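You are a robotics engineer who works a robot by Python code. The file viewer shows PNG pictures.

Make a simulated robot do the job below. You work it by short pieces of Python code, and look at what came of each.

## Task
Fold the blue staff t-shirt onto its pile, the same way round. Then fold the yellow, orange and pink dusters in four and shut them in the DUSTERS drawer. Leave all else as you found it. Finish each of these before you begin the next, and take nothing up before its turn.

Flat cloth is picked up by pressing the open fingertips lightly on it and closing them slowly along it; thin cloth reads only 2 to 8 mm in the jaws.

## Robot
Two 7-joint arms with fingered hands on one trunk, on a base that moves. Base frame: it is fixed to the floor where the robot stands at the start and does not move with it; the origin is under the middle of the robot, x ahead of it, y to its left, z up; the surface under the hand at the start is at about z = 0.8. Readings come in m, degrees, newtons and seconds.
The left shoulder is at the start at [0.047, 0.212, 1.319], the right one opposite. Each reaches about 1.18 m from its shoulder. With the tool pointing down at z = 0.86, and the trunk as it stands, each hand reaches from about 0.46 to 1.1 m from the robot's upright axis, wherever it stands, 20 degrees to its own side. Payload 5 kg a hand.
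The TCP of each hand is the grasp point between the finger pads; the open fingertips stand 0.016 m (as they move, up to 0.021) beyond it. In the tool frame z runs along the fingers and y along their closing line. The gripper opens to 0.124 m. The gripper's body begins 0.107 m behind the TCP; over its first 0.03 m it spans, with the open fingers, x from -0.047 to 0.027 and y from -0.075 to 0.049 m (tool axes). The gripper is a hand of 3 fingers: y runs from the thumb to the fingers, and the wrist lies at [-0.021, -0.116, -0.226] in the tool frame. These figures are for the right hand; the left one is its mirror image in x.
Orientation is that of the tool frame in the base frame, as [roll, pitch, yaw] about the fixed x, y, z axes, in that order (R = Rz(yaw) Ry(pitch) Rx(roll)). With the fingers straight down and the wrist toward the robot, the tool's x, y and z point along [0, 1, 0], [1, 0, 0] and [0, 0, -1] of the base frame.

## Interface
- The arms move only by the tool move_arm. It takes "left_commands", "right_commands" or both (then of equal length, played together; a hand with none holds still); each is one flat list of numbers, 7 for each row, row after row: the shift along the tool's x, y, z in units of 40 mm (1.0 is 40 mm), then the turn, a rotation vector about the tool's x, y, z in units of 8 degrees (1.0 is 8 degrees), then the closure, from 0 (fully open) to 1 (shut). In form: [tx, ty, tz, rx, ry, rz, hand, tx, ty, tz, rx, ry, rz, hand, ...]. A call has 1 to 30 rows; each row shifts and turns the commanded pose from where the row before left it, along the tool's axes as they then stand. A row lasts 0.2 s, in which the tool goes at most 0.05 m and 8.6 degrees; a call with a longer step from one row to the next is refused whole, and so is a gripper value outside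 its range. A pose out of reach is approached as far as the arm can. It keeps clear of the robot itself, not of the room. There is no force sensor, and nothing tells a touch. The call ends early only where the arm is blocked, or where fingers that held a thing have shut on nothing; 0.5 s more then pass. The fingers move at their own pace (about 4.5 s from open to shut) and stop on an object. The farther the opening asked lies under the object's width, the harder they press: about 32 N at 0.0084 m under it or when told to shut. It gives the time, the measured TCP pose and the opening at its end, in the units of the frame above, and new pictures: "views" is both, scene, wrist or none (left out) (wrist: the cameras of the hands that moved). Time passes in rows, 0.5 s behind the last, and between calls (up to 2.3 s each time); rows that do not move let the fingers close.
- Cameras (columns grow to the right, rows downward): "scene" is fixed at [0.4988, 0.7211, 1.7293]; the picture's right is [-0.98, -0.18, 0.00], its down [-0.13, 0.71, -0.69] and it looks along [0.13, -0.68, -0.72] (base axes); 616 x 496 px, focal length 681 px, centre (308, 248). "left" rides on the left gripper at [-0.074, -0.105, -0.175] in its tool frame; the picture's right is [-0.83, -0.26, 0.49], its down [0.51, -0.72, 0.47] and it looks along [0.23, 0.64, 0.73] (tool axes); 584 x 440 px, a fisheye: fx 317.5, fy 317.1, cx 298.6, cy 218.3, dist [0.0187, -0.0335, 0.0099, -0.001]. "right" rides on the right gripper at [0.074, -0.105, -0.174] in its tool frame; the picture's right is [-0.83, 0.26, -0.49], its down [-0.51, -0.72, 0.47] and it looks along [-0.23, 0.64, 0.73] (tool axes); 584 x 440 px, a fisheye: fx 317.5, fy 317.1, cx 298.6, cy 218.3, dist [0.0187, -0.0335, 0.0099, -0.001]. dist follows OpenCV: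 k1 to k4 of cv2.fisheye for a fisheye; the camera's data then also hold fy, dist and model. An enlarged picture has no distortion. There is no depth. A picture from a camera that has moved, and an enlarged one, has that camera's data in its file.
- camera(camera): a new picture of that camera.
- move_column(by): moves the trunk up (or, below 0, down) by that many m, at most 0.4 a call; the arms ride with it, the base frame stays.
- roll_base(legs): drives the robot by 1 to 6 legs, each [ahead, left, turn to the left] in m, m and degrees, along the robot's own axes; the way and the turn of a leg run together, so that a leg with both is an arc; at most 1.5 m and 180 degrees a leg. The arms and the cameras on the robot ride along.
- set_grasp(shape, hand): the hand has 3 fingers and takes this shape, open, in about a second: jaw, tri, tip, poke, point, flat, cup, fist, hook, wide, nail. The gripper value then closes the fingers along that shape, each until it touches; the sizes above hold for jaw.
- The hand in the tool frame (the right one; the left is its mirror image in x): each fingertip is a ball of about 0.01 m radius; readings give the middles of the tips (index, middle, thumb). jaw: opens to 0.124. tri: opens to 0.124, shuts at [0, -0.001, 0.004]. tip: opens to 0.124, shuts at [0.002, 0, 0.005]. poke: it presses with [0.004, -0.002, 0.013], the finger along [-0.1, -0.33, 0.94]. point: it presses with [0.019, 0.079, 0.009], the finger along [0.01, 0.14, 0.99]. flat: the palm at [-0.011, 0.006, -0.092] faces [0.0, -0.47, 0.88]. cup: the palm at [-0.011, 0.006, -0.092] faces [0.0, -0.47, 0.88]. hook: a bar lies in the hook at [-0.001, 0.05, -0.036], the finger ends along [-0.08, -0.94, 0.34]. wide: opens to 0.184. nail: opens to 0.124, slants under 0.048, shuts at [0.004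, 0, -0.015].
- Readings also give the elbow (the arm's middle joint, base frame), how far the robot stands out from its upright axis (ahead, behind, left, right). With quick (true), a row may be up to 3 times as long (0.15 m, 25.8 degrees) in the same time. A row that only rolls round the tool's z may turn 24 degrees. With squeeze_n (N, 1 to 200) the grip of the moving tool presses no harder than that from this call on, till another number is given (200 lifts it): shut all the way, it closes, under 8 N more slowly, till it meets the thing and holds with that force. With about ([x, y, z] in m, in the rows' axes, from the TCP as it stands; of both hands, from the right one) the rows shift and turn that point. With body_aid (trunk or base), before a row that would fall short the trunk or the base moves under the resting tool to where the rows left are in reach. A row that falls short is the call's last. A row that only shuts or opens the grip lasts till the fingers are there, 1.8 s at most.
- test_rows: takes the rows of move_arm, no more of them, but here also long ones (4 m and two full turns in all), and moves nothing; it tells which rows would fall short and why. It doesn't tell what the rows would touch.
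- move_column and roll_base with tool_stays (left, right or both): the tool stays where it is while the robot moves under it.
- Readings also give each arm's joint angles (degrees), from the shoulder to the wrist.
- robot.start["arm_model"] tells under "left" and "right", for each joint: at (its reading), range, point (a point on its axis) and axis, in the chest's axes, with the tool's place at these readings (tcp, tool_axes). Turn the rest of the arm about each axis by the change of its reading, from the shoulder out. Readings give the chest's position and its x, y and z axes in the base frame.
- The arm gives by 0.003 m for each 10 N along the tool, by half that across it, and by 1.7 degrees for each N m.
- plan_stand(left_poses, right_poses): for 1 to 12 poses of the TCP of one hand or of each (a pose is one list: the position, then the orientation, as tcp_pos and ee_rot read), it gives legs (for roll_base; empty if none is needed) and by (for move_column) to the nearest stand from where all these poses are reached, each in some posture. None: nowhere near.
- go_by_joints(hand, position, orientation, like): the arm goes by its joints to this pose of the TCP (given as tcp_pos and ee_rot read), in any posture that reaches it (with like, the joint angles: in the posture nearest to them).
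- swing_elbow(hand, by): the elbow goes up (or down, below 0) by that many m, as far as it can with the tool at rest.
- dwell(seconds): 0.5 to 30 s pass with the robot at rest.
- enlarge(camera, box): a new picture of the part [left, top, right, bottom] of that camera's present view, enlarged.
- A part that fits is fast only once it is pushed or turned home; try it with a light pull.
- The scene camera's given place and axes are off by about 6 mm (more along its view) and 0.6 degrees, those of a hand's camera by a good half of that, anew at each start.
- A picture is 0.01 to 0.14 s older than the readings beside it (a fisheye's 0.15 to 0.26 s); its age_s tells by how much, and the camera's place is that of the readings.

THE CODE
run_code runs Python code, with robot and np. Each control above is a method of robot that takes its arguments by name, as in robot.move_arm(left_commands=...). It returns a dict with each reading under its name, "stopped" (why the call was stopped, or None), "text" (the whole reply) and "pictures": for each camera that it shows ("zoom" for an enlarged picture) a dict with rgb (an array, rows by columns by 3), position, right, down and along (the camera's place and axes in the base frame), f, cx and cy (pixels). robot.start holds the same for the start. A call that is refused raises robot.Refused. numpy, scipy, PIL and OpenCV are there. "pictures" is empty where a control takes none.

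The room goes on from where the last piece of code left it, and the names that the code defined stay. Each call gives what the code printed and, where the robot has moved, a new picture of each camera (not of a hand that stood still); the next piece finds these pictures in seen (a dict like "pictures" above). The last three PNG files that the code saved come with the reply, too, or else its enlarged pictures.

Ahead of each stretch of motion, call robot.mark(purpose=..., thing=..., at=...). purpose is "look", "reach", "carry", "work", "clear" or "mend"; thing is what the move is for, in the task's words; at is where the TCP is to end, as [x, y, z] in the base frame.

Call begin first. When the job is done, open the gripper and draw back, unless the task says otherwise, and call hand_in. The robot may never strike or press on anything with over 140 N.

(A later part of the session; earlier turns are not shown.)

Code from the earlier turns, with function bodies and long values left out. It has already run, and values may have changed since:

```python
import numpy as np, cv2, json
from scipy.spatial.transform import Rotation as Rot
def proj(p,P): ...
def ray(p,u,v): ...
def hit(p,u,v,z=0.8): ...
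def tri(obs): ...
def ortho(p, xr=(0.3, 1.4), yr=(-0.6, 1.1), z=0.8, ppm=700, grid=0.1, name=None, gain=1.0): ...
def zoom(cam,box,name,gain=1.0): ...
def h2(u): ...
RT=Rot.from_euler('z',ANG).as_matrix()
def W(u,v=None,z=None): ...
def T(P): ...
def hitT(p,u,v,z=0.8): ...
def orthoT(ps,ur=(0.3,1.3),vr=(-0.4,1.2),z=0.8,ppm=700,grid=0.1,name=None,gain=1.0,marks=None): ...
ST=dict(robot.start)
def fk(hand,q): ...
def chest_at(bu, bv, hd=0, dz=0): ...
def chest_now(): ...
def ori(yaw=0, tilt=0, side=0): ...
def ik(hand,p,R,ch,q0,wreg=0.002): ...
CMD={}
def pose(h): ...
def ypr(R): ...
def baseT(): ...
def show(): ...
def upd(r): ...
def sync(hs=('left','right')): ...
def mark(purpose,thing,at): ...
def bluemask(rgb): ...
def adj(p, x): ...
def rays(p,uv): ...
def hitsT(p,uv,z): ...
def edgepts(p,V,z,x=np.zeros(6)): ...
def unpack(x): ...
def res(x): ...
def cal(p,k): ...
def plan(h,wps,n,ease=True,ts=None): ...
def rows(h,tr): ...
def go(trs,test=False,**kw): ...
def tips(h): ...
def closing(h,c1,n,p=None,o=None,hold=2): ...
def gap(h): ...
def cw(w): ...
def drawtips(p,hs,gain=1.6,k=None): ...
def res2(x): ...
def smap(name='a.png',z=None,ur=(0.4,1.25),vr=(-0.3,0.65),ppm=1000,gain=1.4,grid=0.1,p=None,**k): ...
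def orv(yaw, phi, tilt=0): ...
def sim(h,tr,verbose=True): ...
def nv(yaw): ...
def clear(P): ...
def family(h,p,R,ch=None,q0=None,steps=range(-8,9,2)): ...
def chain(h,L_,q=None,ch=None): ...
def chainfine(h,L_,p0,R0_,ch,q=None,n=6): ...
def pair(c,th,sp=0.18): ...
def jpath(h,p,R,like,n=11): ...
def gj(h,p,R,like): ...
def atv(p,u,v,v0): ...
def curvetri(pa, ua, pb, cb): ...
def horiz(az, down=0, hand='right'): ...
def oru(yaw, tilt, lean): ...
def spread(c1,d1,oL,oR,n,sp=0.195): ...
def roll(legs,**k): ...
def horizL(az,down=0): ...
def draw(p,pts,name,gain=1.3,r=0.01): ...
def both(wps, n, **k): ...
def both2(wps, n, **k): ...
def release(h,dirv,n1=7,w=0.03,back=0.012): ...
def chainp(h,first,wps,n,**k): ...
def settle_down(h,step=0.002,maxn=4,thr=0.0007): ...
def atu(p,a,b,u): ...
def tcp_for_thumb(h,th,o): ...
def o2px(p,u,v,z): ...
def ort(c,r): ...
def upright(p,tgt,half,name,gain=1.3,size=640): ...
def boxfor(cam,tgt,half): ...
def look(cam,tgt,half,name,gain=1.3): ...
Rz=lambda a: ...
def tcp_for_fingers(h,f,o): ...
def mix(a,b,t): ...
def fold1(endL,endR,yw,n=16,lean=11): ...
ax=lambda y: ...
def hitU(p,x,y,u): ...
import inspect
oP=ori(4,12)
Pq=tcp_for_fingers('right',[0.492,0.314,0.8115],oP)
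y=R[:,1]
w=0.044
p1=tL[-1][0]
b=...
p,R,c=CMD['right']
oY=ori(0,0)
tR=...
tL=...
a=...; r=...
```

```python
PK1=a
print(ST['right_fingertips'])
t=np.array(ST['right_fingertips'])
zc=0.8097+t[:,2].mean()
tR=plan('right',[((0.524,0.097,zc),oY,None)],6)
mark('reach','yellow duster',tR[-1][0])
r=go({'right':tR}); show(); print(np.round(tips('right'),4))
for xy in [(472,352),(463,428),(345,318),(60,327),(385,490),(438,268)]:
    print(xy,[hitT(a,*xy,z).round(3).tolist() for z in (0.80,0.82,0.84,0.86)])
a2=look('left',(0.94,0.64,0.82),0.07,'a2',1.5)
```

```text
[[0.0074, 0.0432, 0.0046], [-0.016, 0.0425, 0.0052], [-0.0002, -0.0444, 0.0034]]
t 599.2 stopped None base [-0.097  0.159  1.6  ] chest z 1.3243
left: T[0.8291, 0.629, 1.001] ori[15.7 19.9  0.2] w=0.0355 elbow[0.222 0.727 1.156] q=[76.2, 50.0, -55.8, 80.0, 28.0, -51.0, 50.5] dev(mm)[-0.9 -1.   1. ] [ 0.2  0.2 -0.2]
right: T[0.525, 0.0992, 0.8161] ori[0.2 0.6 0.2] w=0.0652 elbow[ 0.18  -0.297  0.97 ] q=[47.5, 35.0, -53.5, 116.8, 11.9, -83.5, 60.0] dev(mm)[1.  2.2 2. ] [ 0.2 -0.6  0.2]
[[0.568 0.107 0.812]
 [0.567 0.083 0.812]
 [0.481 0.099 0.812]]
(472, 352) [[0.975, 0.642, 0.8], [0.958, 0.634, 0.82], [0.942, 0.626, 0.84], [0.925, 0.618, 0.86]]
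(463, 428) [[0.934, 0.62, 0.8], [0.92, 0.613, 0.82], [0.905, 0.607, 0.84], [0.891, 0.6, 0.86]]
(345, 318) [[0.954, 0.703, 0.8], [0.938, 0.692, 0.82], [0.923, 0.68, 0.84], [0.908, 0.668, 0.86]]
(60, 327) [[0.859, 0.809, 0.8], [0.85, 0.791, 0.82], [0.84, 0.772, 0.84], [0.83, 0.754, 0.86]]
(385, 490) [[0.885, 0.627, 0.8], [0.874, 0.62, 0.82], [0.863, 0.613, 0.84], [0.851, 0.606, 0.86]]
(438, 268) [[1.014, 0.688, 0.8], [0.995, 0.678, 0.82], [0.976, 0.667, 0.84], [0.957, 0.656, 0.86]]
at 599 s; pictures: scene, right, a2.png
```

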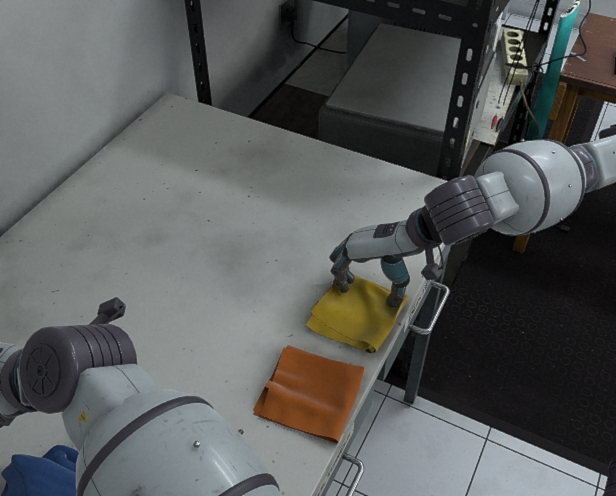

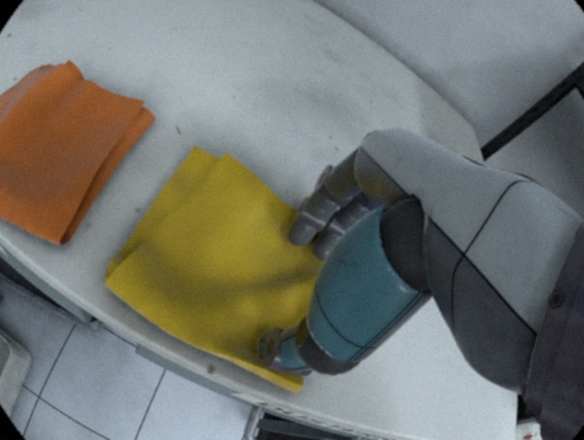

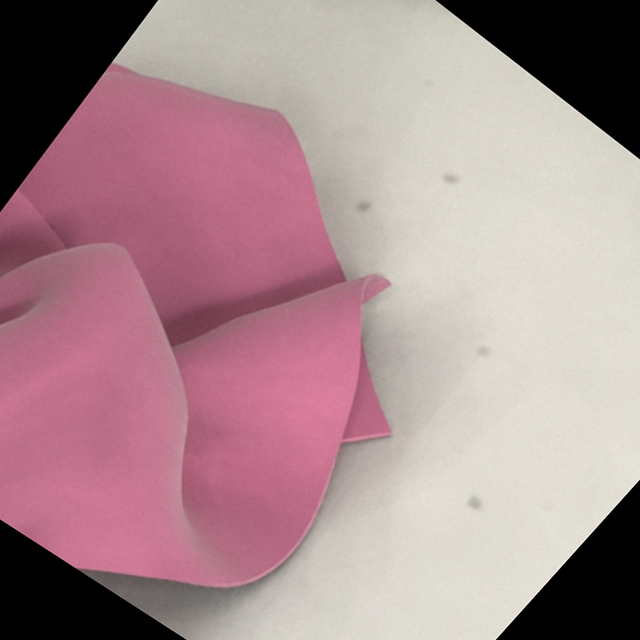

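```python
tR=plan('right',[((0.527,-0.073,zc),oY,None)],14)
r=go({'right':tR},test=True)
if 'short' not in r['text']:
    mark('carry','yellow duster',tR[-1][0])
    r=go({'right':tR}); show()
    e=look('scene',(0.53,0.0,0.8),0.15,'e',1.3)
    tR=plan('right',[((0.527,-0.072,0.85),oY,cw(0.066)),((0.54,0.0,0.95),mix(oY,horiz(35,0),0.45) if 'mix' in globals() else None,cw(0.032)),((0.55,0.12,1.03),horiz(35,0),cw(0.032))],24,ts=[0.17,0.55,1])
    go({'right':tR},test=True)
```

```text
right ik worst 0.0002 end q [ 42.  54. -46. 118.  23. -69.  56.] elbow [ 0.11  -0.419  1.049] wrist [ 0.411 -0.094  1.04 ] clear: table 0.239 side table 0.565 rack 0.197 max v 0.069
right max step 0.016 0.0
every row is in reach
right fingertips at the last pose, as now bent (base frame): [[0.531, -0.218, 0.807], [0.523, -0.241, 0.808], [0.445, -0.202, 0.809]]
t 602.6 stopped None base [-0.097  0.159  1.6  ] chest z 1.325
left: T[0.8287, 0.6297, 1.0018] ori[15.7 19.9  0.1] w=0.0355 elbow[0.221 0.727 1.157] q=[76.1, 50.1, -55.8, 80.0, 28.1, -50.9, 50.5] dev(mm)[-1.3 -0.3  1.8] [ 0.1  0.1 -0.3]
right: T[0.5276, -0.0702, 0.8163] ori[0.3 0.8 0.2] w=0.0659 elbow[ 0.109 -0.419  1.049] q=[41.6, 53.8, -45.8, 118.5, 22.4, -68.4, 56.3] dev(mm)[0.6 2.8 2.2] [ 0.2 -0.8  0.3]
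right ik worst 0.0001 end q [  9.   0. -18. 126. -42. -33. 124.] elbow [-0.09  -0.045  0.841] wrist [0.299 0.086 1.009] clear: table 0.246 side table 0.537 rack 0.196 max v 0.086
right max step 0.02 6.6
every row is in reach
right fingertips at the last pose, as now bent (base frame): [[0.581, -0.074, 1.036], [0.581, -0.074, 1.012], [0.551, 0.008, 1.028]]
at 603 s; pictures: scene, right, e.png
```

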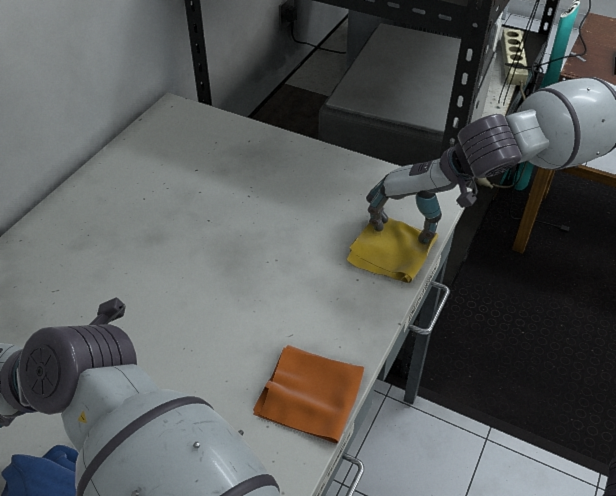

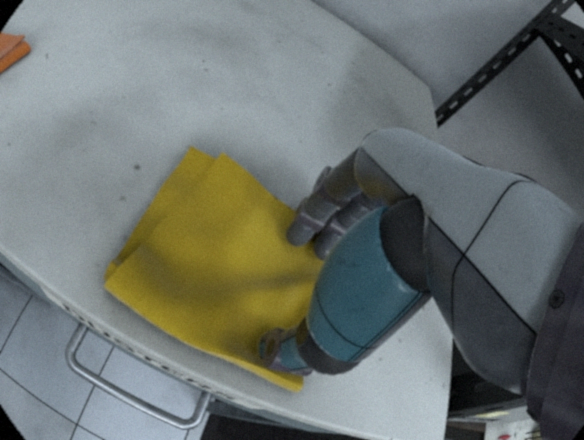

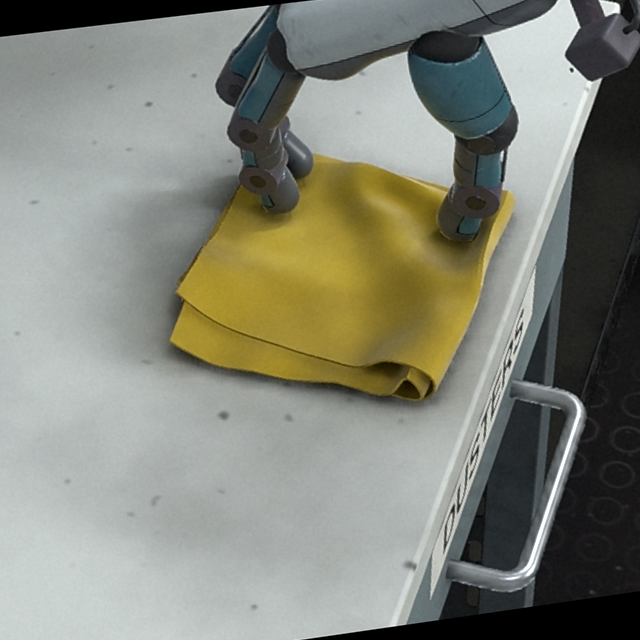

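```python
mark('clear','yellow duster',tR[-1][0])
r=go({'right':tR}); show()
b=look('right',(0.94,0.66,0.82),0.11,'b',1.5)
a2=look('left',(0.94,0.64,0.82),0.07,'a2',1.5)
```

```text
t 608.0 stopped None base [-0.097  0.159  1.6  ] chest z 1.3245
left: T[0.8295, 0.6294, 1.0013] ori[15.7 19.9  0.2] w=0.0355 elbow[0.222 0.728 1.157] q=[76.2, 50.1, -55.7, 80.1, 28.1, -51.0, 50.4] dev(mm)[-0.5 -0.6  1.3] [ 0.2  0.2 -0.2]
right: T[0.5505, 0.1213, 1.0283] ori[-55.2   0.   89.9] w=0.03 elbow[-0.075 -0.08   0.84 ] q=[10.9, 4.7, -21.3, 126.1, -46.0, -37.0, 131.1] dev(mm)[ 0.5  1.3 -1.7] [-0.1  0.1 -0.2]
at 608 s; pictures: scene, right, b.png, a2.png
```

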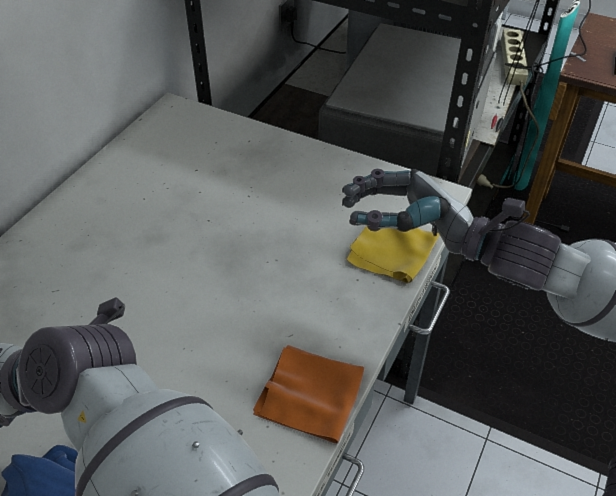

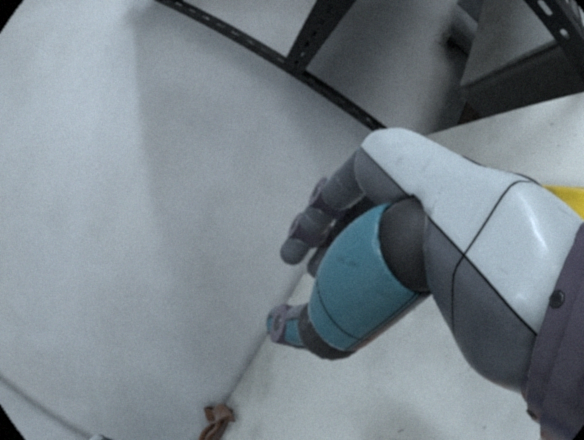

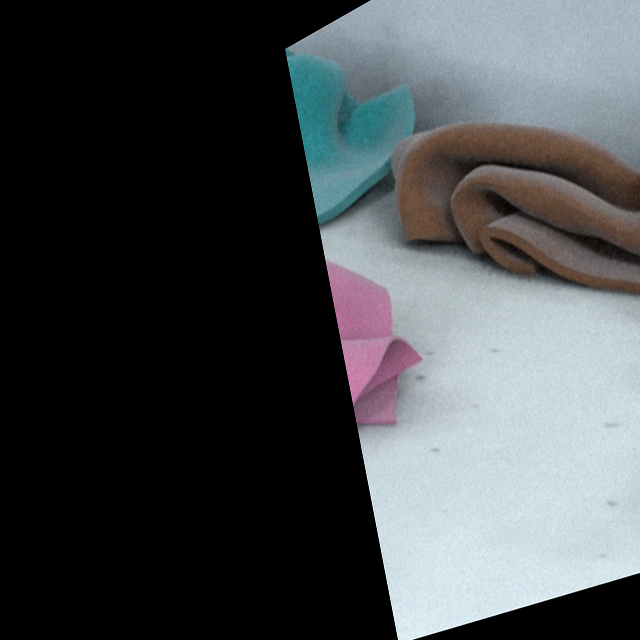

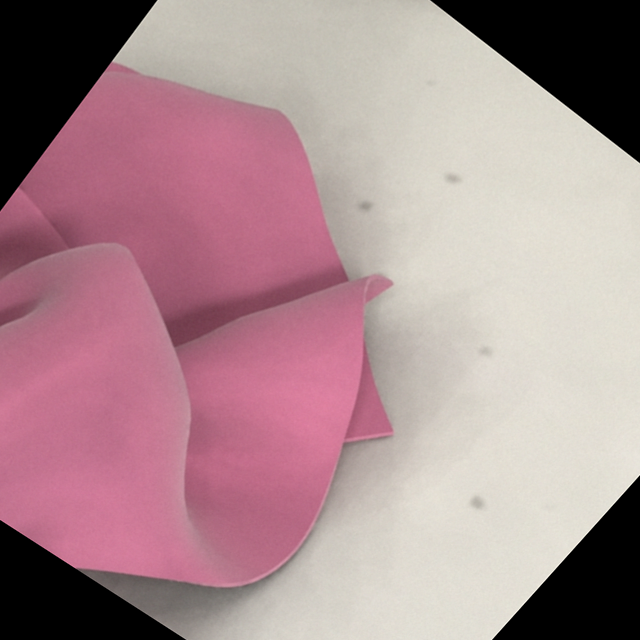

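```python
for n_,o1,o2 in [('tip',(392,283),(423,359)),('low corner',(392,435),(396,423)),('crest',(370,277),(393,338)),('far',(283,110),(387,290)),('spot',(485,351),(476,405)),('spot2',(452,178),(431,353)),('spot3',(477,503),(436,450))]:
    X,e=tri([(a2,*o1),(b,*o2)]); print(n_,T(X).round(4),np.round(e,4))
b2=look('right',(0.94,0.635,0.82),0.05,'b2',1.5)
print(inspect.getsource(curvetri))
```

```text
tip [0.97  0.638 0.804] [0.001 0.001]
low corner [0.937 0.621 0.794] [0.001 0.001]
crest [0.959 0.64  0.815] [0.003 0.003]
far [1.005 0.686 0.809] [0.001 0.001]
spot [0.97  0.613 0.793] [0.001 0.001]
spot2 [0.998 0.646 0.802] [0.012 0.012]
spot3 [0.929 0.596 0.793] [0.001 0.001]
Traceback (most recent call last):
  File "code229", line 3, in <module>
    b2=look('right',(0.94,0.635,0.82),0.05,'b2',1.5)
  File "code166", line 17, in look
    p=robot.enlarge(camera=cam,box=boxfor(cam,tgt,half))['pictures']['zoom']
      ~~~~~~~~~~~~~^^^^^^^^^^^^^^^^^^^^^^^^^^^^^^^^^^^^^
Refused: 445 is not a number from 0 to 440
at 608 s; pictures: none, as the robot has not moved
```

```python
Pk=np.array([0.953,0.644,0.820])
for tl in (5,12,20):
    tr=plan('left',[(Pk,ori(5,tl),None)],6)
    print(tl); r=go({'left':tr},test=True)
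def wpose(p,R): return [float(x) for x in W(p)]+[float(x) for x in Rot.from_matrix(RT@R).as_euler('xyz',degrees=True)]
r=robot.plan_stand(left_poses=[wpose(Pk,ori(5,5))]); print(r['text'])
print({k:v for k,v in ST.items() if 'chest' in k or 'stands' in k or 'out' in k})
print(list(ST))
```

```text
5
left ik worst 0.0459 end q [ 89.  24. -90.  19.  96. -28.  -5.] elbow [0.364 0.548 1.166] wrist [0.772 0.639 1.019] clear: table 0.219 side table 0.219 rack 0.829 max v 0.715
left max step 0.046 3.9
left hand would fall short: row 5, 6 (row 5: the arm is stretched; short by 0.01 m and 1.0 degrees; the last pose is in reach with the trunk moved by -0.1 m; with body_aid the robot looks for a place from which the rows are in reach)
left fingertips at the last pose, as now bent (base frame): [[1.119, 0.342, 0.819], [1.123, 0.366, 0.819], [1.066, 0.361, 0.816]]
12
left ik worst 0.0437 end q [ 88.  16. -66.   5.  94. -24. -29.] elbow [0.384 0.486 1.163] wrist [0.778 0.619 1.011] clear: table 0.211 side table 0.211 rack 0.791 max v 0.716
left max step 0.046 2.8
left hand would fall short: row 6 (row 6: the arm is stretched; short by 0.019 m and 1.0 degrees; the last pose is in reach with the trunk moved by -0.05 m; with body_aid the robot looks for a place from which the rows are in reach)
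left fingertips at the last pose, as now bent (base frame): [[1.119, 0.342, 0.823], [1.123, 0.366, 0.823], [1.067, 0.361, 0.813]]
20
left ik worst 0.0031 end q [ 85.  19. -55.   9.  88. -17. -32.] elbow [0.37  0.515 1.149] wrist [0.763 0.647 0.993] clear: table 0.193 side table 0.193 rack 0.813 max v 0.717
left max step 0.046 2.3
left hand would fall short: row 6 (row 6: the arm is stretched; short by 0.004 m and 0.0 degrees; the last pose is in reach with the trunk moved by -0.15 m; with body_aid the robot looks for a place from which the rows are in reach)
left fingertips at the last pose, as now bent (base frame): [[1.118, 0.343, 0.827], [1.123, 0.366, 0.827], [1.069, 0.36, 0.81]]
legs: [[0.15, 0.0, 0.0]]
by: -0.2
{'stands out': [1.0, 0.26, 0.65, 0.32], 'chest position': [-0.0214, 0.1712, 1.3245], 'chest axes': [[0.9171, -0.2322, -0.324], [0.2455, 0.9694, -0.0001], [0.3141, -0.0795, 0.9461]], "left joints allow a turn about the tool's z of": [110.0, -140.0], "right joints allow a turn about the tool's z of": [130.0, -30.0]}
['stopped', 'text', 'time_s', 'left_tcp_pos', 'left_ee_rot', 'left_width', 'left_shape', 'left_fingertips', 'left_joint angles', 'left_elbow', 'right_tcp_pos', 'right_ee_rot', 'right_width', 'right_shape', 'right_fingertips', 'right_joint angles', 'right_elbow', 'trunk travel left (down, up)', 'robot x, y, heading', 'stands out', 'chest position', 'chest axes', 'pictures', 'arm_model', 'stopped in leg 1', "left joints allow a turn about the tool's z of", "right joints allow a turn about the tool's z of", 'stopped (right hand)', 'stopped in row 3 (left hand)', 'stopped in row 1 (right hand)']
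at 608 s; pictures: scene
```

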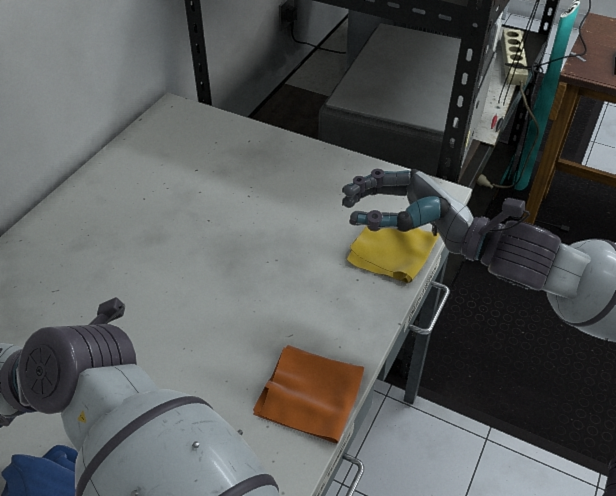

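```python
oK=ori(6,7)
tr=plan('left',[((0.945,0.643,1.005),oK,cw(0.04))],9)
r=go({'left':tr},test=True)
if 'short' not in r['text']:
    mark('reach','pink duster',Pk)
    go({'left':tr})
    a3=look('left',(0.95,0.645,0.815),0.07,'a3',1.5)
    print(ST['trunk travel left (down, up)'])
    r=upd(robot.move_column(by=-0.13,tool_stays='right')); print(r['stopped']); sync(); show(); print(ST['chest position'],ST['chest axes'],ST['stands out'])
    a4=look('left',(0.95,0.645,0.815),0.07,'a4',1.5)
```

```text
left ik worst 0.0001 end q [ 94.  29. -57.  30.  60. -47.   3.] elbow [0.363 0.587 1.224] wrist [0.801 0.649 1.215] clear: table 0.367 side table 0.358 rack 0.849 max v 0.722
left max step 0.016 2.3
every row is in reach
left fingertips at the last pose, as now bent (base frame): [[1.111, 0.344, 1.005], [1.115, 0.368, 1.005], [1.058, 0.361, 1.001]]
[-0.504, 0.059]
None
t 613.5 stopped None base [-0.097  0.159  1.6  ] chest z 1.1898
left: T[0.9456, 0.6412, 0.8783] ori[5.9 7.1 0. ] w=0.0405 elbow[0.369 0.597 1.01 ] q=[93.8, 28.3, -26.3, 47.3, 35.6, -59.8, 2.3] dev(mm)[0. 0. 0.] [0. 0. 0.]
right: T[0.5509, 0.1208, 1.0295] ori[-55.3   0.1  90.4] w=0.03 elbow[ 0.022 -0.074  0.701] q=[30.7, 4.5, -24.5, 140.7, -35.5, -55.7, 116.3] dev(mm)[0. 0. 0.] [0. 0. 0.]
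[0.0145, 0.1619, 1.1898] [[0.8284, -0.2097, -0.5195], [0.2455, 0.9694, 0.0001], [0.5036, -0.1276, 0.8545]] [1.13, 0.28, 0.53, 0.32]
at 613 s; pictures: scene, left, a3.png, a4.png
```

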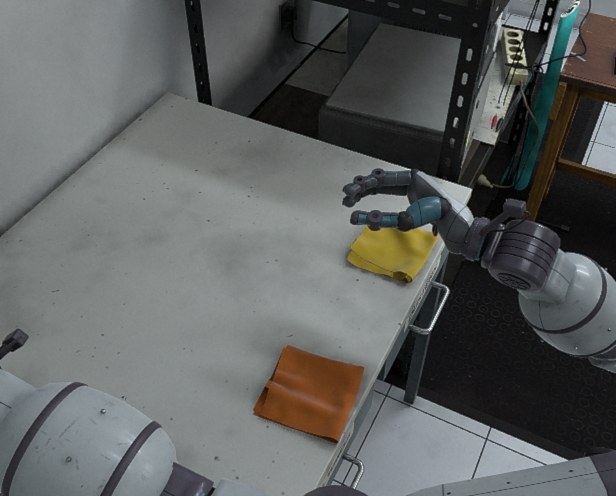

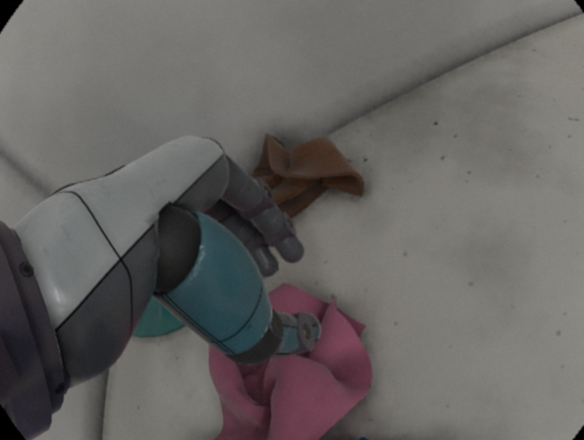

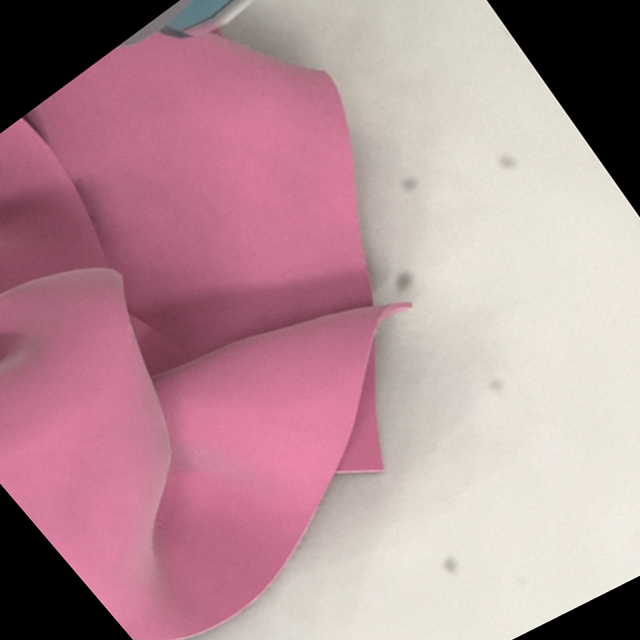

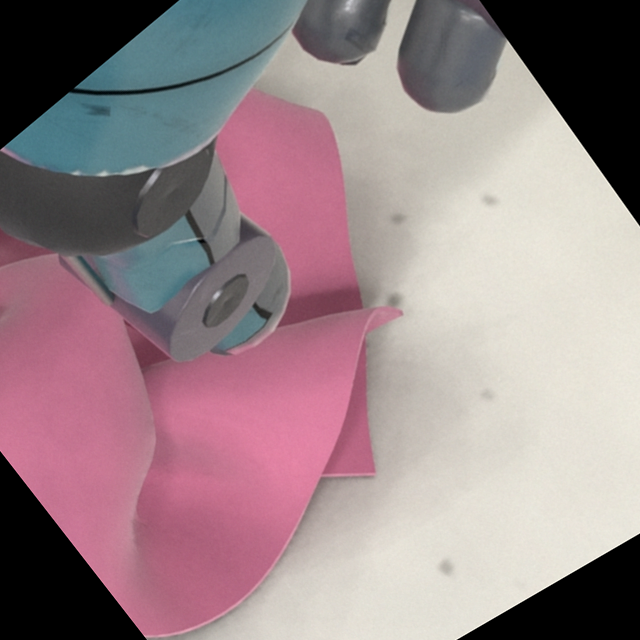

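```python
for n_,o in [('tip',[(392,283),(411,304),(402,313)]),('low corner',[(392,435),(383,470),(374,475)]),('crest hem',[(366,285),(377,320),(370,322)]),('far',[(283,110),(330,74),(325,115)]),('spot',[(485,351),(496,384),(487,394)]),('spot2',[(452,178),(507,161),(489,200)]),('spot3',[(477,503),(450,565),(446,567)]),('spot4',[(365,206),(409,184),(398,217)])]:
    X,e=tri([(p_,*xy) for p_,xy in zip((a2,a3,a4),o)]); print(n_,T(X).round(4),np.round(e,4))
for xy in [(370,308),(300,322),(230,345),(160,372)]:
    print(xy,[hitT(a3,*xy,z).round(3).tolist() for z in (0.81,0.82,0.83)])
orthoT([a3],(0.86,1.02),(0.58,0.74),0.815,4000,0.01,'o.png',1.4);
```

```text
tip [0.968 0.635 0.808] [0.001 0.001 0.001]
low corner [0.935 0.618 0.797] [0.001 0.002 0.001]
crest hem [0.956 0.636 0.817] [0.001 0.001 0.001]
far [1.001 0.683 0.814] [0.001 0.001 0.001]
spot [0.968 0.61  0.797] [0.001 0.002 0.001]
spot2 [1.016 0.642 0.796] [0.001 0.002 0.001]
spot3 [0.927 0.593 0.798] [0.001 0.002 0.001]
spot4 [0.997 0.656 0.797] [0.001 0.001 0.   ]
(370, 308) [[0.961, 0.639, 0.81], [0.957, 0.637, 0.82], [0.953, 0.634, 0.83]]
(300, 322) [[0.949, 0.65, 0.81], [0.945, 0.647, 0.82], [0.942, 0.644, 0.83]]
(230, 345) [[0.935, 0.658, 0.81], [0.932, 0.655, 0.82], [0.929, 0.652, 0.83]]
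(160, 372) [[0.92, 0.666, 0.81], [0.918, 0.663, 0.82], [0.915, 0.66, 0.83]]
at 613 s; pictures: o.png
```

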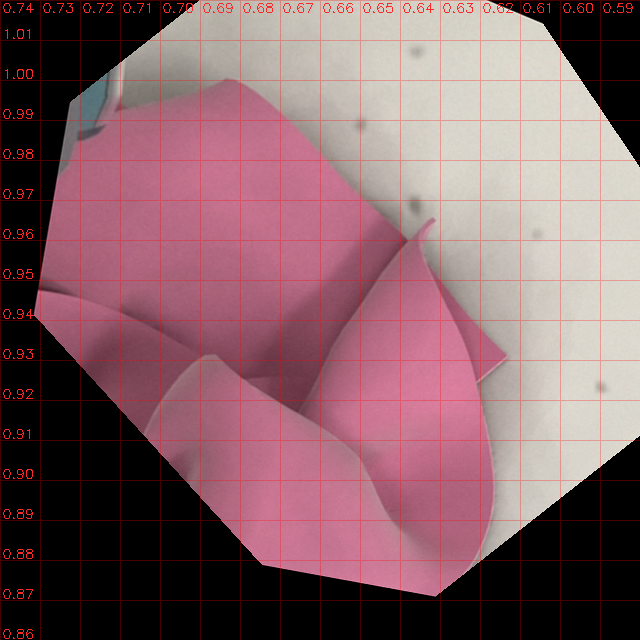

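```python
oK=ori(35,3)
Pk=np.array([0.944,0.646,0.8195])
tr=plan('left',[((0.944,0.645,0.85),ori(32,3),None),(Pk,oK,None)],11,ts=[0.6,1])
r=go({'left':tr},test=True)
if 'short' not in r['text']:
    go({'left':tr}); show(); print(np.round(tips('left'),4))
    a5=look('left',(0.945,0.645,0.815),0.06,'a5',1.5)
```

```text
left ik worst 0.0 end q [ 95.  23. -30.  41.  14. -65.  37.] elbow [0.387 0.557 1.006] wrist [0.827 0.59  1.039] clear: table 0.21 side table 0.207 rack 0.825 max v 0.643
left max step 0.008 5.1
every row is in reach
left fingertips at the last pose, as now bent (base frame): [[1.115, 0.364, 0.815], [1.108, 0.387, 0.815], [1.056, 0.352, 0.814]]
t 616.7 stopped None base [-0.097  0.159  1.6  ] chest z 1.1898
left: T[0.9434, 0.6473, 0.8187] ori[35.1  3.1  0.2] w=0.0405 elbow[0.387 0.556 1.004] q=[94.2, 23.1, -29.2, 41.3, 13.4, -65.0, 36.9] dev(mm)[-0.6  1.3 -0.8] [0.2 0.  0.1]
right: T[0.5506, 0.1208, 1.0287] ori[-55.3   0.1  90.4] w=0.03 elbow[ 0.021 -0.074  0.701] q=[30.7, 4.6, -24.5, 140.7, -35.5, -55.5, 116.3] dev(mm)[-0.3 -0.1 -0.8] [0. 0. 0.]
[[0.973 0.658 0.816]
 [0.959 0.678 0.816]
 [0.918 0.629 0.814]]
at 617 s; pictures: scene, left, a5.png
```

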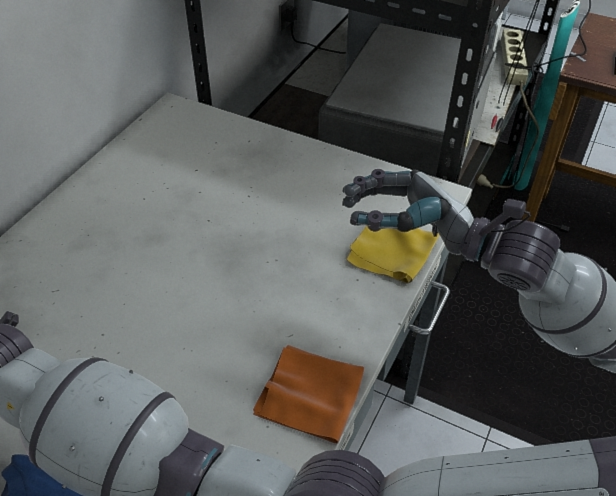

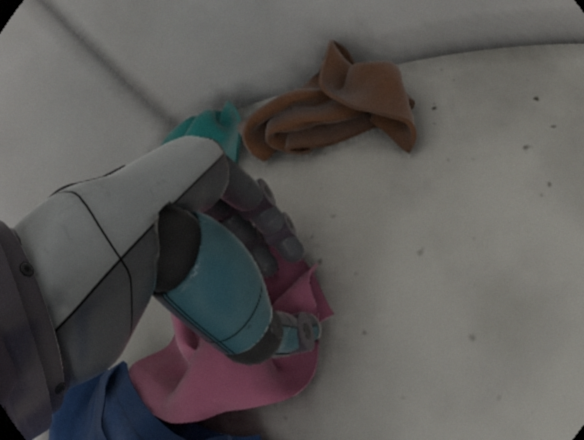

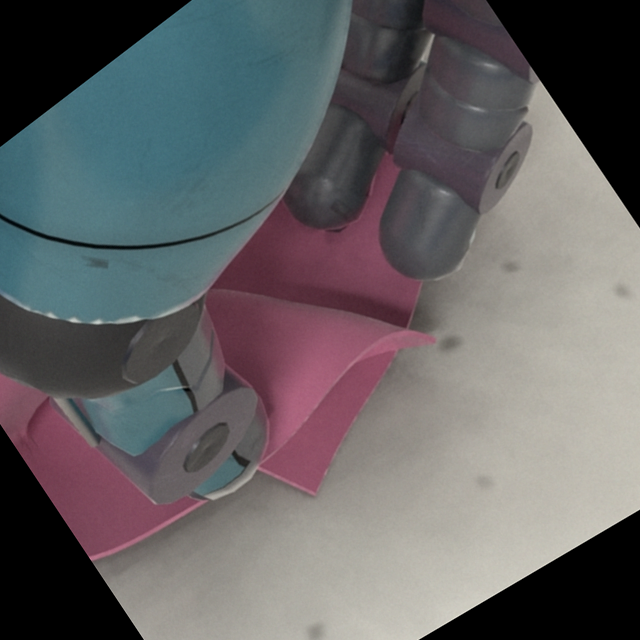

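```python
mark('work','pink duster',Pk)
tr=closing('left',1.0,9,p=Pk+[-0.0015,0.002,0],hold=3)
go({'left':tr}); show(); print(gap('left'),np.round(tips('left'),4))
a5=look('left',(0.945,0.645,0.815),0.06,'a5',1.5)
```

```text
t 620.0 stopped None base [-0.097  0.159  1.6  ] chest z 1.1898
left: T[0.941, 0.6495, 0.8182] ori[35.1  3.1  0.2] w=0.0007 elbow[0.384 0.558 1.002] q=[93.8, 23.4, -29.0, 42.0, 13.5, -65.2, 36.9] dev(mm)[-1.5  1.5 -1.3] [0.2 0.  0.1]
right: T[0.5506, 0.1208, 1.0286] ori[-55.3   0.1  90.4] w=0.03 elbow[ 0.021 -0.074  0.701] q=[30.6, 4.6, -24.5, 140.7, -35.5, -55.5, 116.3] dev(mm)[-0.3 -0.1 -0.9] [0. 0. 0.]
[0.012 0.015] [[0.947 0.645 0.817]
 [0.937 0.668 0.816]
 [0.943 0.655 0.822]]
at 620 s; pictures: scene, left, a5.png
```

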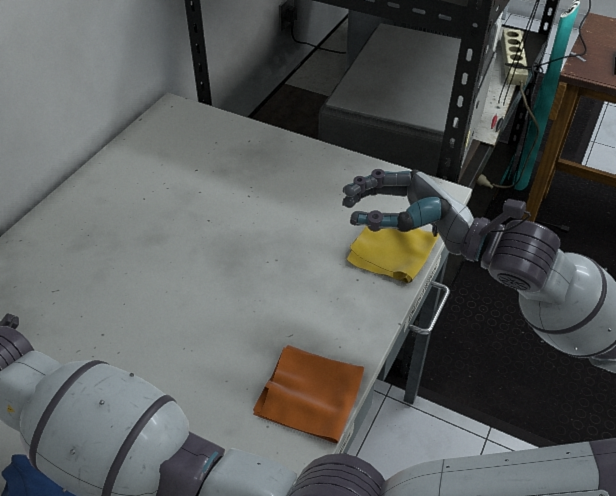

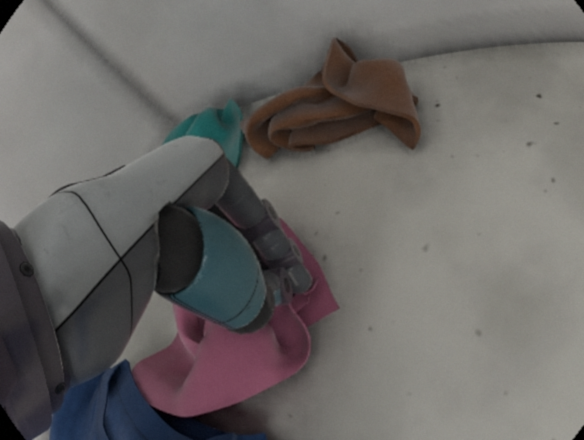

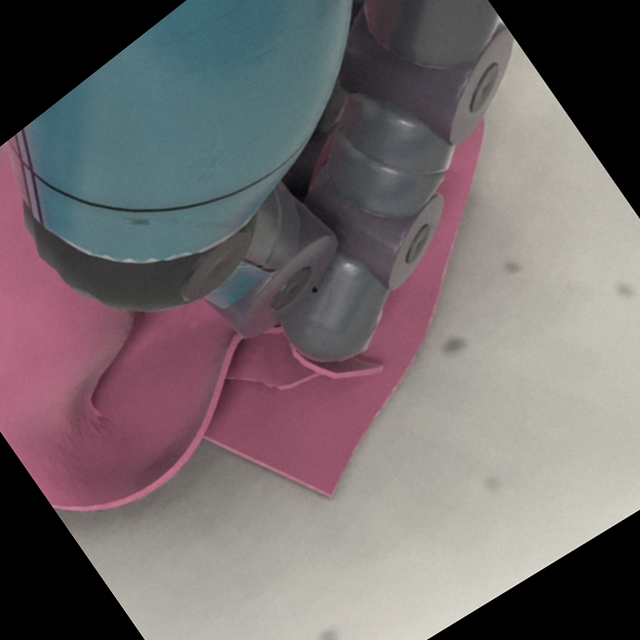

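```python
tr=plan('left',[((0.945,0.648,0.885),None,None)],7)
mark('carry','pink duster',tr[-1][0])
go({'left':tr}); show(); print(gap('left'),np.round(tips('left'),4))
a5=look('left',(0.945,0.645,0.86),0.08,'a5',1.5)
```

```text
t 621.9 stopped None base [-0.097  0.159  1.6  ] chest z 1.1898
left: T[0.9436, 0.6495, 0.8838] ori[35.   3.1  0.2] w=0.0 elbow[0.392 0.563 1.025] q=[97.0, 23.9, -28.1, 44.4, 13.8, -70.5, 35.1] dev(mm)[-1.4  1.5 -1.2] [ 0.2  0.  -0. ]
right: T[0.5506, 0.1208, 1.0286] ori[-55.3   0.1  90.4] w=0.03 elbow[ 0.021 -0.074  0.701] q=[30.6, 4.6, -24.5, 140.7, -35.5, -55.5, 116.3] dev(mm)[-0.3 -0.1 -0.9] [0. 0. 0.]
[0.014 0.015] [[0.95  0.643 0.882]
 [0.94  0.668 0.882]
 [0.945 0.655 0.887]]
at 622 s; pictures: scene, left, a5.png
```

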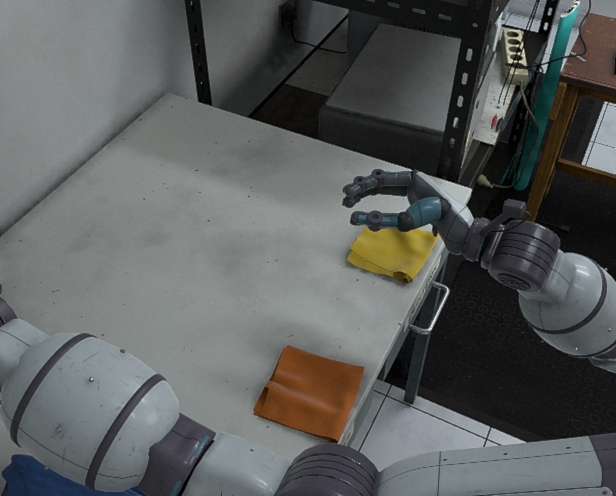

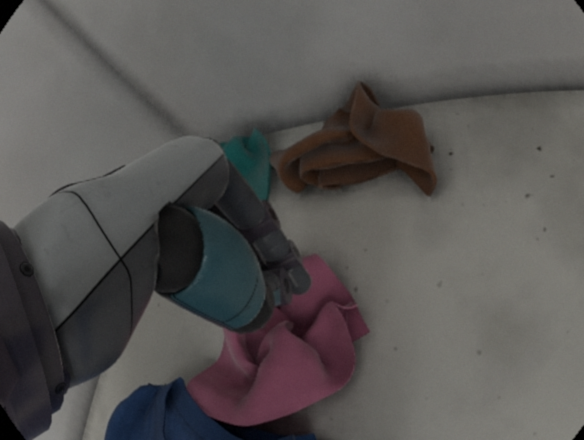

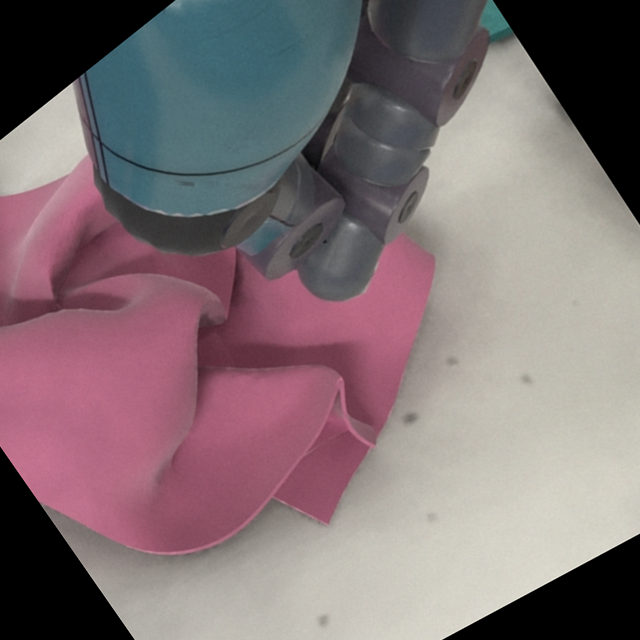

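```python
a6=look('left',(0.94,0.645,0.815),0.05,'a6',1.5)
b=look('right',(0.94,0.66,0.82),0.11,'b',1.5)
orthoT([a6],(0.88,1.0,),(0.59,0.71),0.818,5000,0.01,'o.png',1.4);
```

```text
at 622 s; pictures: a6.png, b.png, o.png
```

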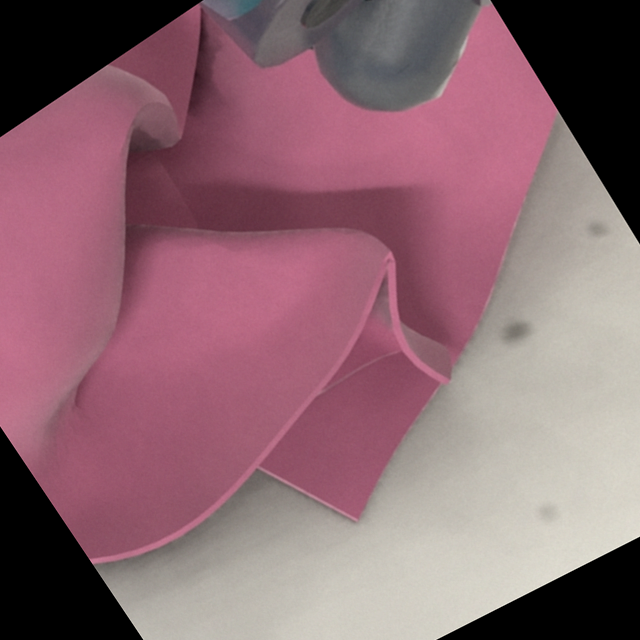

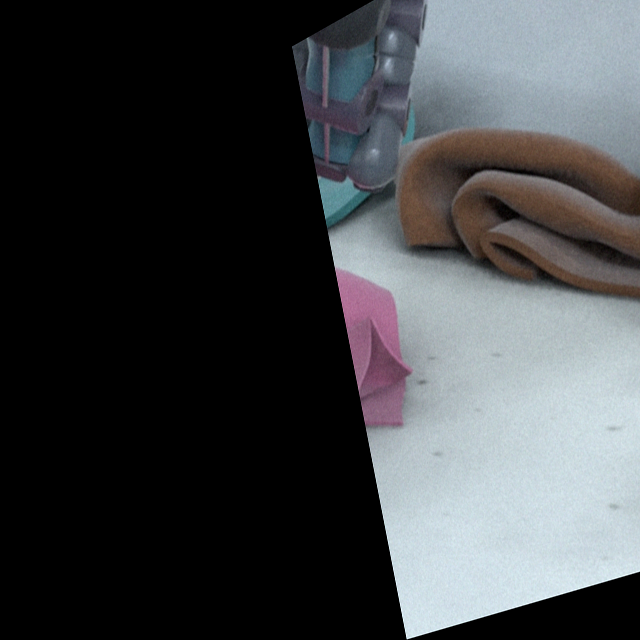

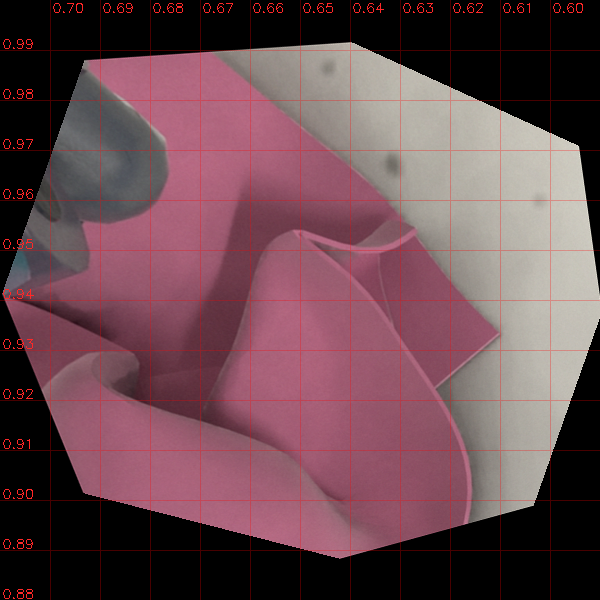

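```python
for n_,o1,o2 in [('peak',(388,253),(372,318)),('tip',(450,380),(411,371)),('low corner',(358,519),(402,424)),('spot',(546,512),(479,410)),('spot5',(517,330),(422,382)),('spot4',(597,229),(432,357))]:
    X,e=tri([(a6,*o1),(b,*o2)]); print(n_,T(X).round(4),np.round(e,4))
for xy in [(370,234),(320,228),(250,232),(190,228),(130,227)]:
    print(xy,[hitT(a6,*xy,z).round(3).tolist() for z in (0.81,0.82,0.83)])
```

```text
peak [0.954 0.649 0.82 ] [0.001 0.001]
tip [0.958 0.634 0.803] [0. 0.]
low corner [0.938 0.62  0.793] [0. 0.]
spot [0.967 0.611 0.792] [0. 0.]
spot5 [0.976 0.644 0.792] [0. 0.]
spot4 [0.997 0.658 0.792] [0. 0.]
(370, 234) [[0.954, 0.66, 0.81], [0.952, 0.654, 0.82], [0.949, 0.649, 0.83]]
(320, 228) [[0.947, 0.664, 0.81], [0.945, 0.658, 0.82], [0.942, 0.652, 0.83]]
(250, 232) [[0.936, 0.667, 0.81], [0.934, 0.661, 0.82], [0.932, 0.655, 0.83]]
(190, 228) [[0.927, 0.671, 0.81], [0.925, 0.665, 0.82], [0.924, 0.659, 0.83]]
(130, 227) [[0.917, 0.675, 0.81], [0.916, 0.668, 0.82], [0.916, 0.662, 0.83]]
at 622 s; pictures: none, as the robot has not moved
```

```python
az=42; dK=np.array([np.cos(np.radians(az)),np.sin(np.radians(az)),0]); oK=ori(az,3)
cr=np.array([0.938,0.655,0.8152]); w=0.036
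Pk=cr+dK*(0.019-(w/2+0.01))
tr=plan('left',[((Pk[0]+0.002,Pk[1]+0.002,0.872),oK,cw(w))],7,ease=False)
tr=chainp('left',tr,[(Pk,oK,None)],8)
mark('mend','pink duster',Pk)
go({'left':tr}); show(); print(np.round(tips('left'),4))
a5=look('left',(0.94,0.65,0.815),0.06,'a5',1.5)
```

```text
t 625.5 stopped None base [-0.097  0.159  1.6  ] chest z 1.1906
left: T[0.9305, 0.6497, 0.815] ori[42.3  3.1 -0.2] w=0.034 elbow[0.381 0.559 0.994] q=[92.6, 23.4, -29.5, 44.3, 9.8, -69.2, 45.3] dev(mm)[-0.9  0.8 -0.2] [-0.1 -0.2  0.3]
right: T[0.5505, 0.1207, 1.0288] ori[-55.3   0.1  90.4] w=0.03 elbow[ 0.02  -0.074  0.702] q=[30.6, 4.6, -24.5, 140.6, -35.6, -55.5, 116.4] dev(mm)[-0.5 -0.1 -0.7] [0. 0. 0.]
[[0.957 0.662 0.811]
 [0.941 0.68  0.811]
 [0.909 0.631 0.809]]
at 625 s; pictures: scene, left, a5.png
```

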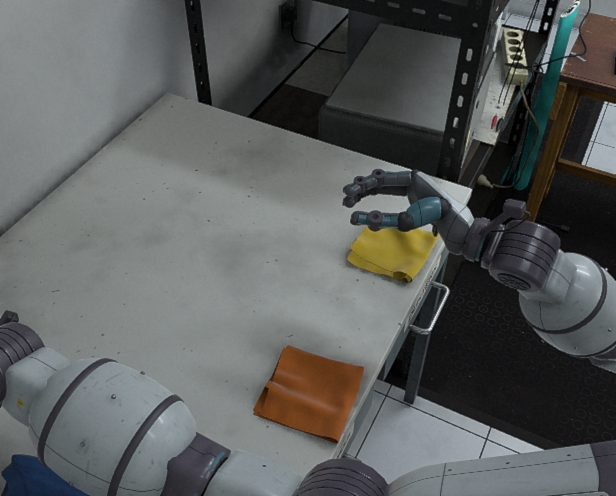

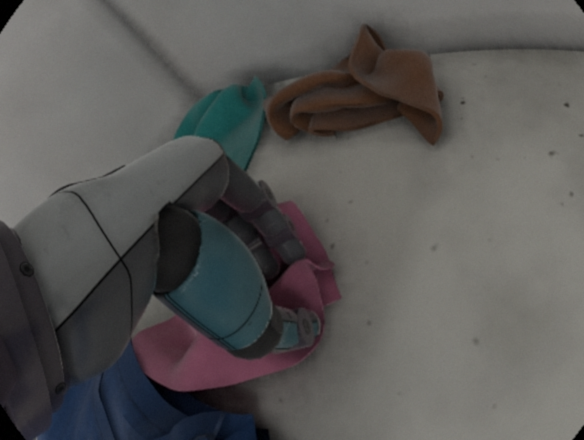

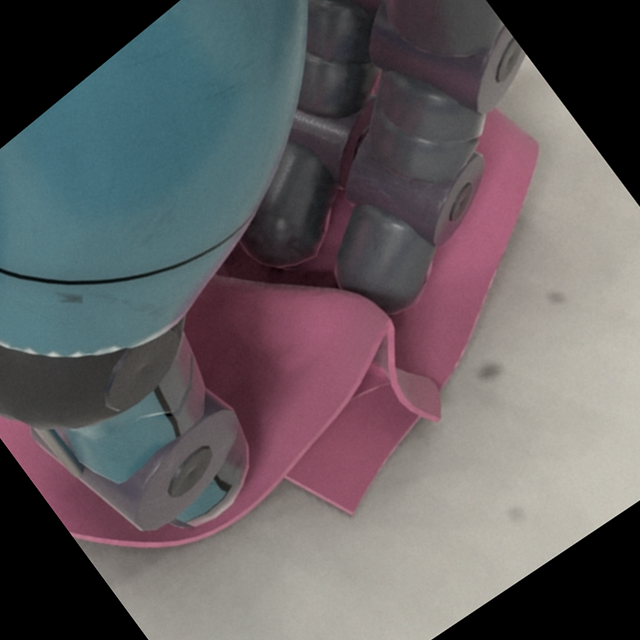

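```python
tr=closing('left',1.0,10,p=Pk+dK*0.010,hold=3)
go({'left':tr}); show(); print(gap('left'),np.round(tips('left'),4))
a5=look('left',(0.94,0.65,0.815),0.06,'a5',1.5)
```

```text
t 628.3 stopped None base [-0.097  0.159  1.6  ] chest z 1.1905
left: T[0.9378, 0.6571, 0.814] ori[42.3  3.1 -0.2] w=0.0034 elbow[0.388 0.553 1.004] q=[94.2, 22.7, -29.5, 40.6, 9.7, -67.2, 44.5] dev(mm)[-0.9  1.4 -1.2] [-0.1 -0.2  0.3]
right: T[0.5505, 0.1207, 1.0287] ori[-55.3   0.1  90.4] w=0.03 elbow[ 0.02  -0.074  0.702] q=[30.6, 4.6, -24.5, 140.6, -35.6, -55.5, 116.4] dev(mm)[-0.4 -0.1 -0.8] [0. 0. 0.]
[0.019 0.019] [[0.954 0.656 0.81 ]
 [0.934 0.673 0.811]
 [0.935 0.653 0.814]]
at 629 s; pictures: scene, left, a5.png
```

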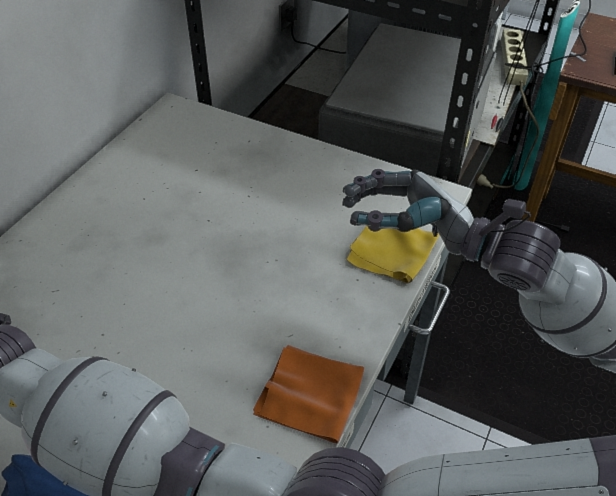

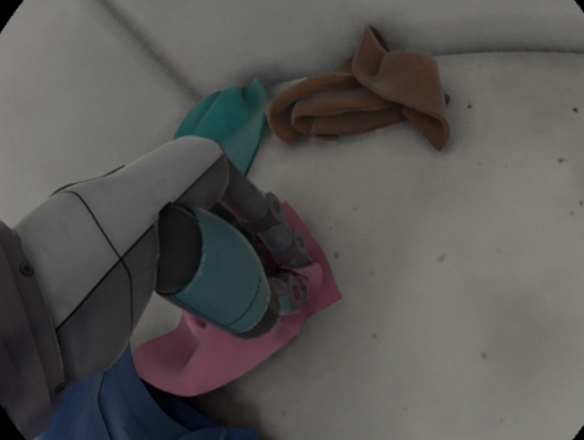

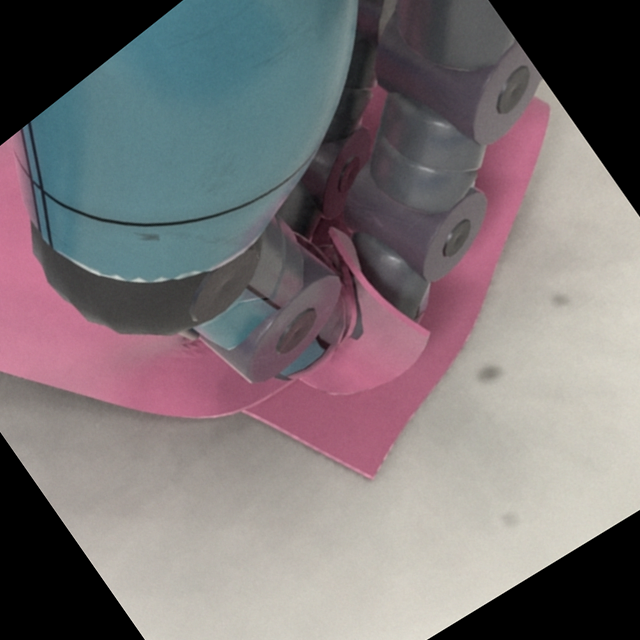

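```python
tr=plan('left',[((0.937,0.655,0.86),None,None),((0.92,0.635,0.93),ori(30,8),None)],11)
mark('carry','pink duster',(0.92,0.635,1.06))
go({'left':tr}); show(); print(gap('left'))
a5=look('left',(0.93,0.66,0.86),0.14,'a5',1.5)
```

```text
t 631.2 stopped None base [-0.097  0.159  1.6  ] chest z 1.1901
left: T[0.9186, 0.6362, 0.929] ori[30.   7.9 -0.1] w=0.0031 elbow[0.36  0.602 1.   ] q=[92.1, 29.1, -28.2, 60.8, 16.5, -74.1, 34.5] dev(mm)[-1.4  1.2 -1. ] [-0.1  0.  -0. ]
right: T[0.5508, 0.1206, 1.0285] ori[-55.3   0.1  90.4] w=0.03 elbow[ 0.022 -0.074  0.701] q=[30.6, 4.6, -24.5, 140.7, -35.5, -55.5, 116.4] dev(mm)[-0.1 -0.2 -1. ] [0. 0. 0.]
[0.019 0.019]
at 631 s; pictures: scene, left, a5.png
```

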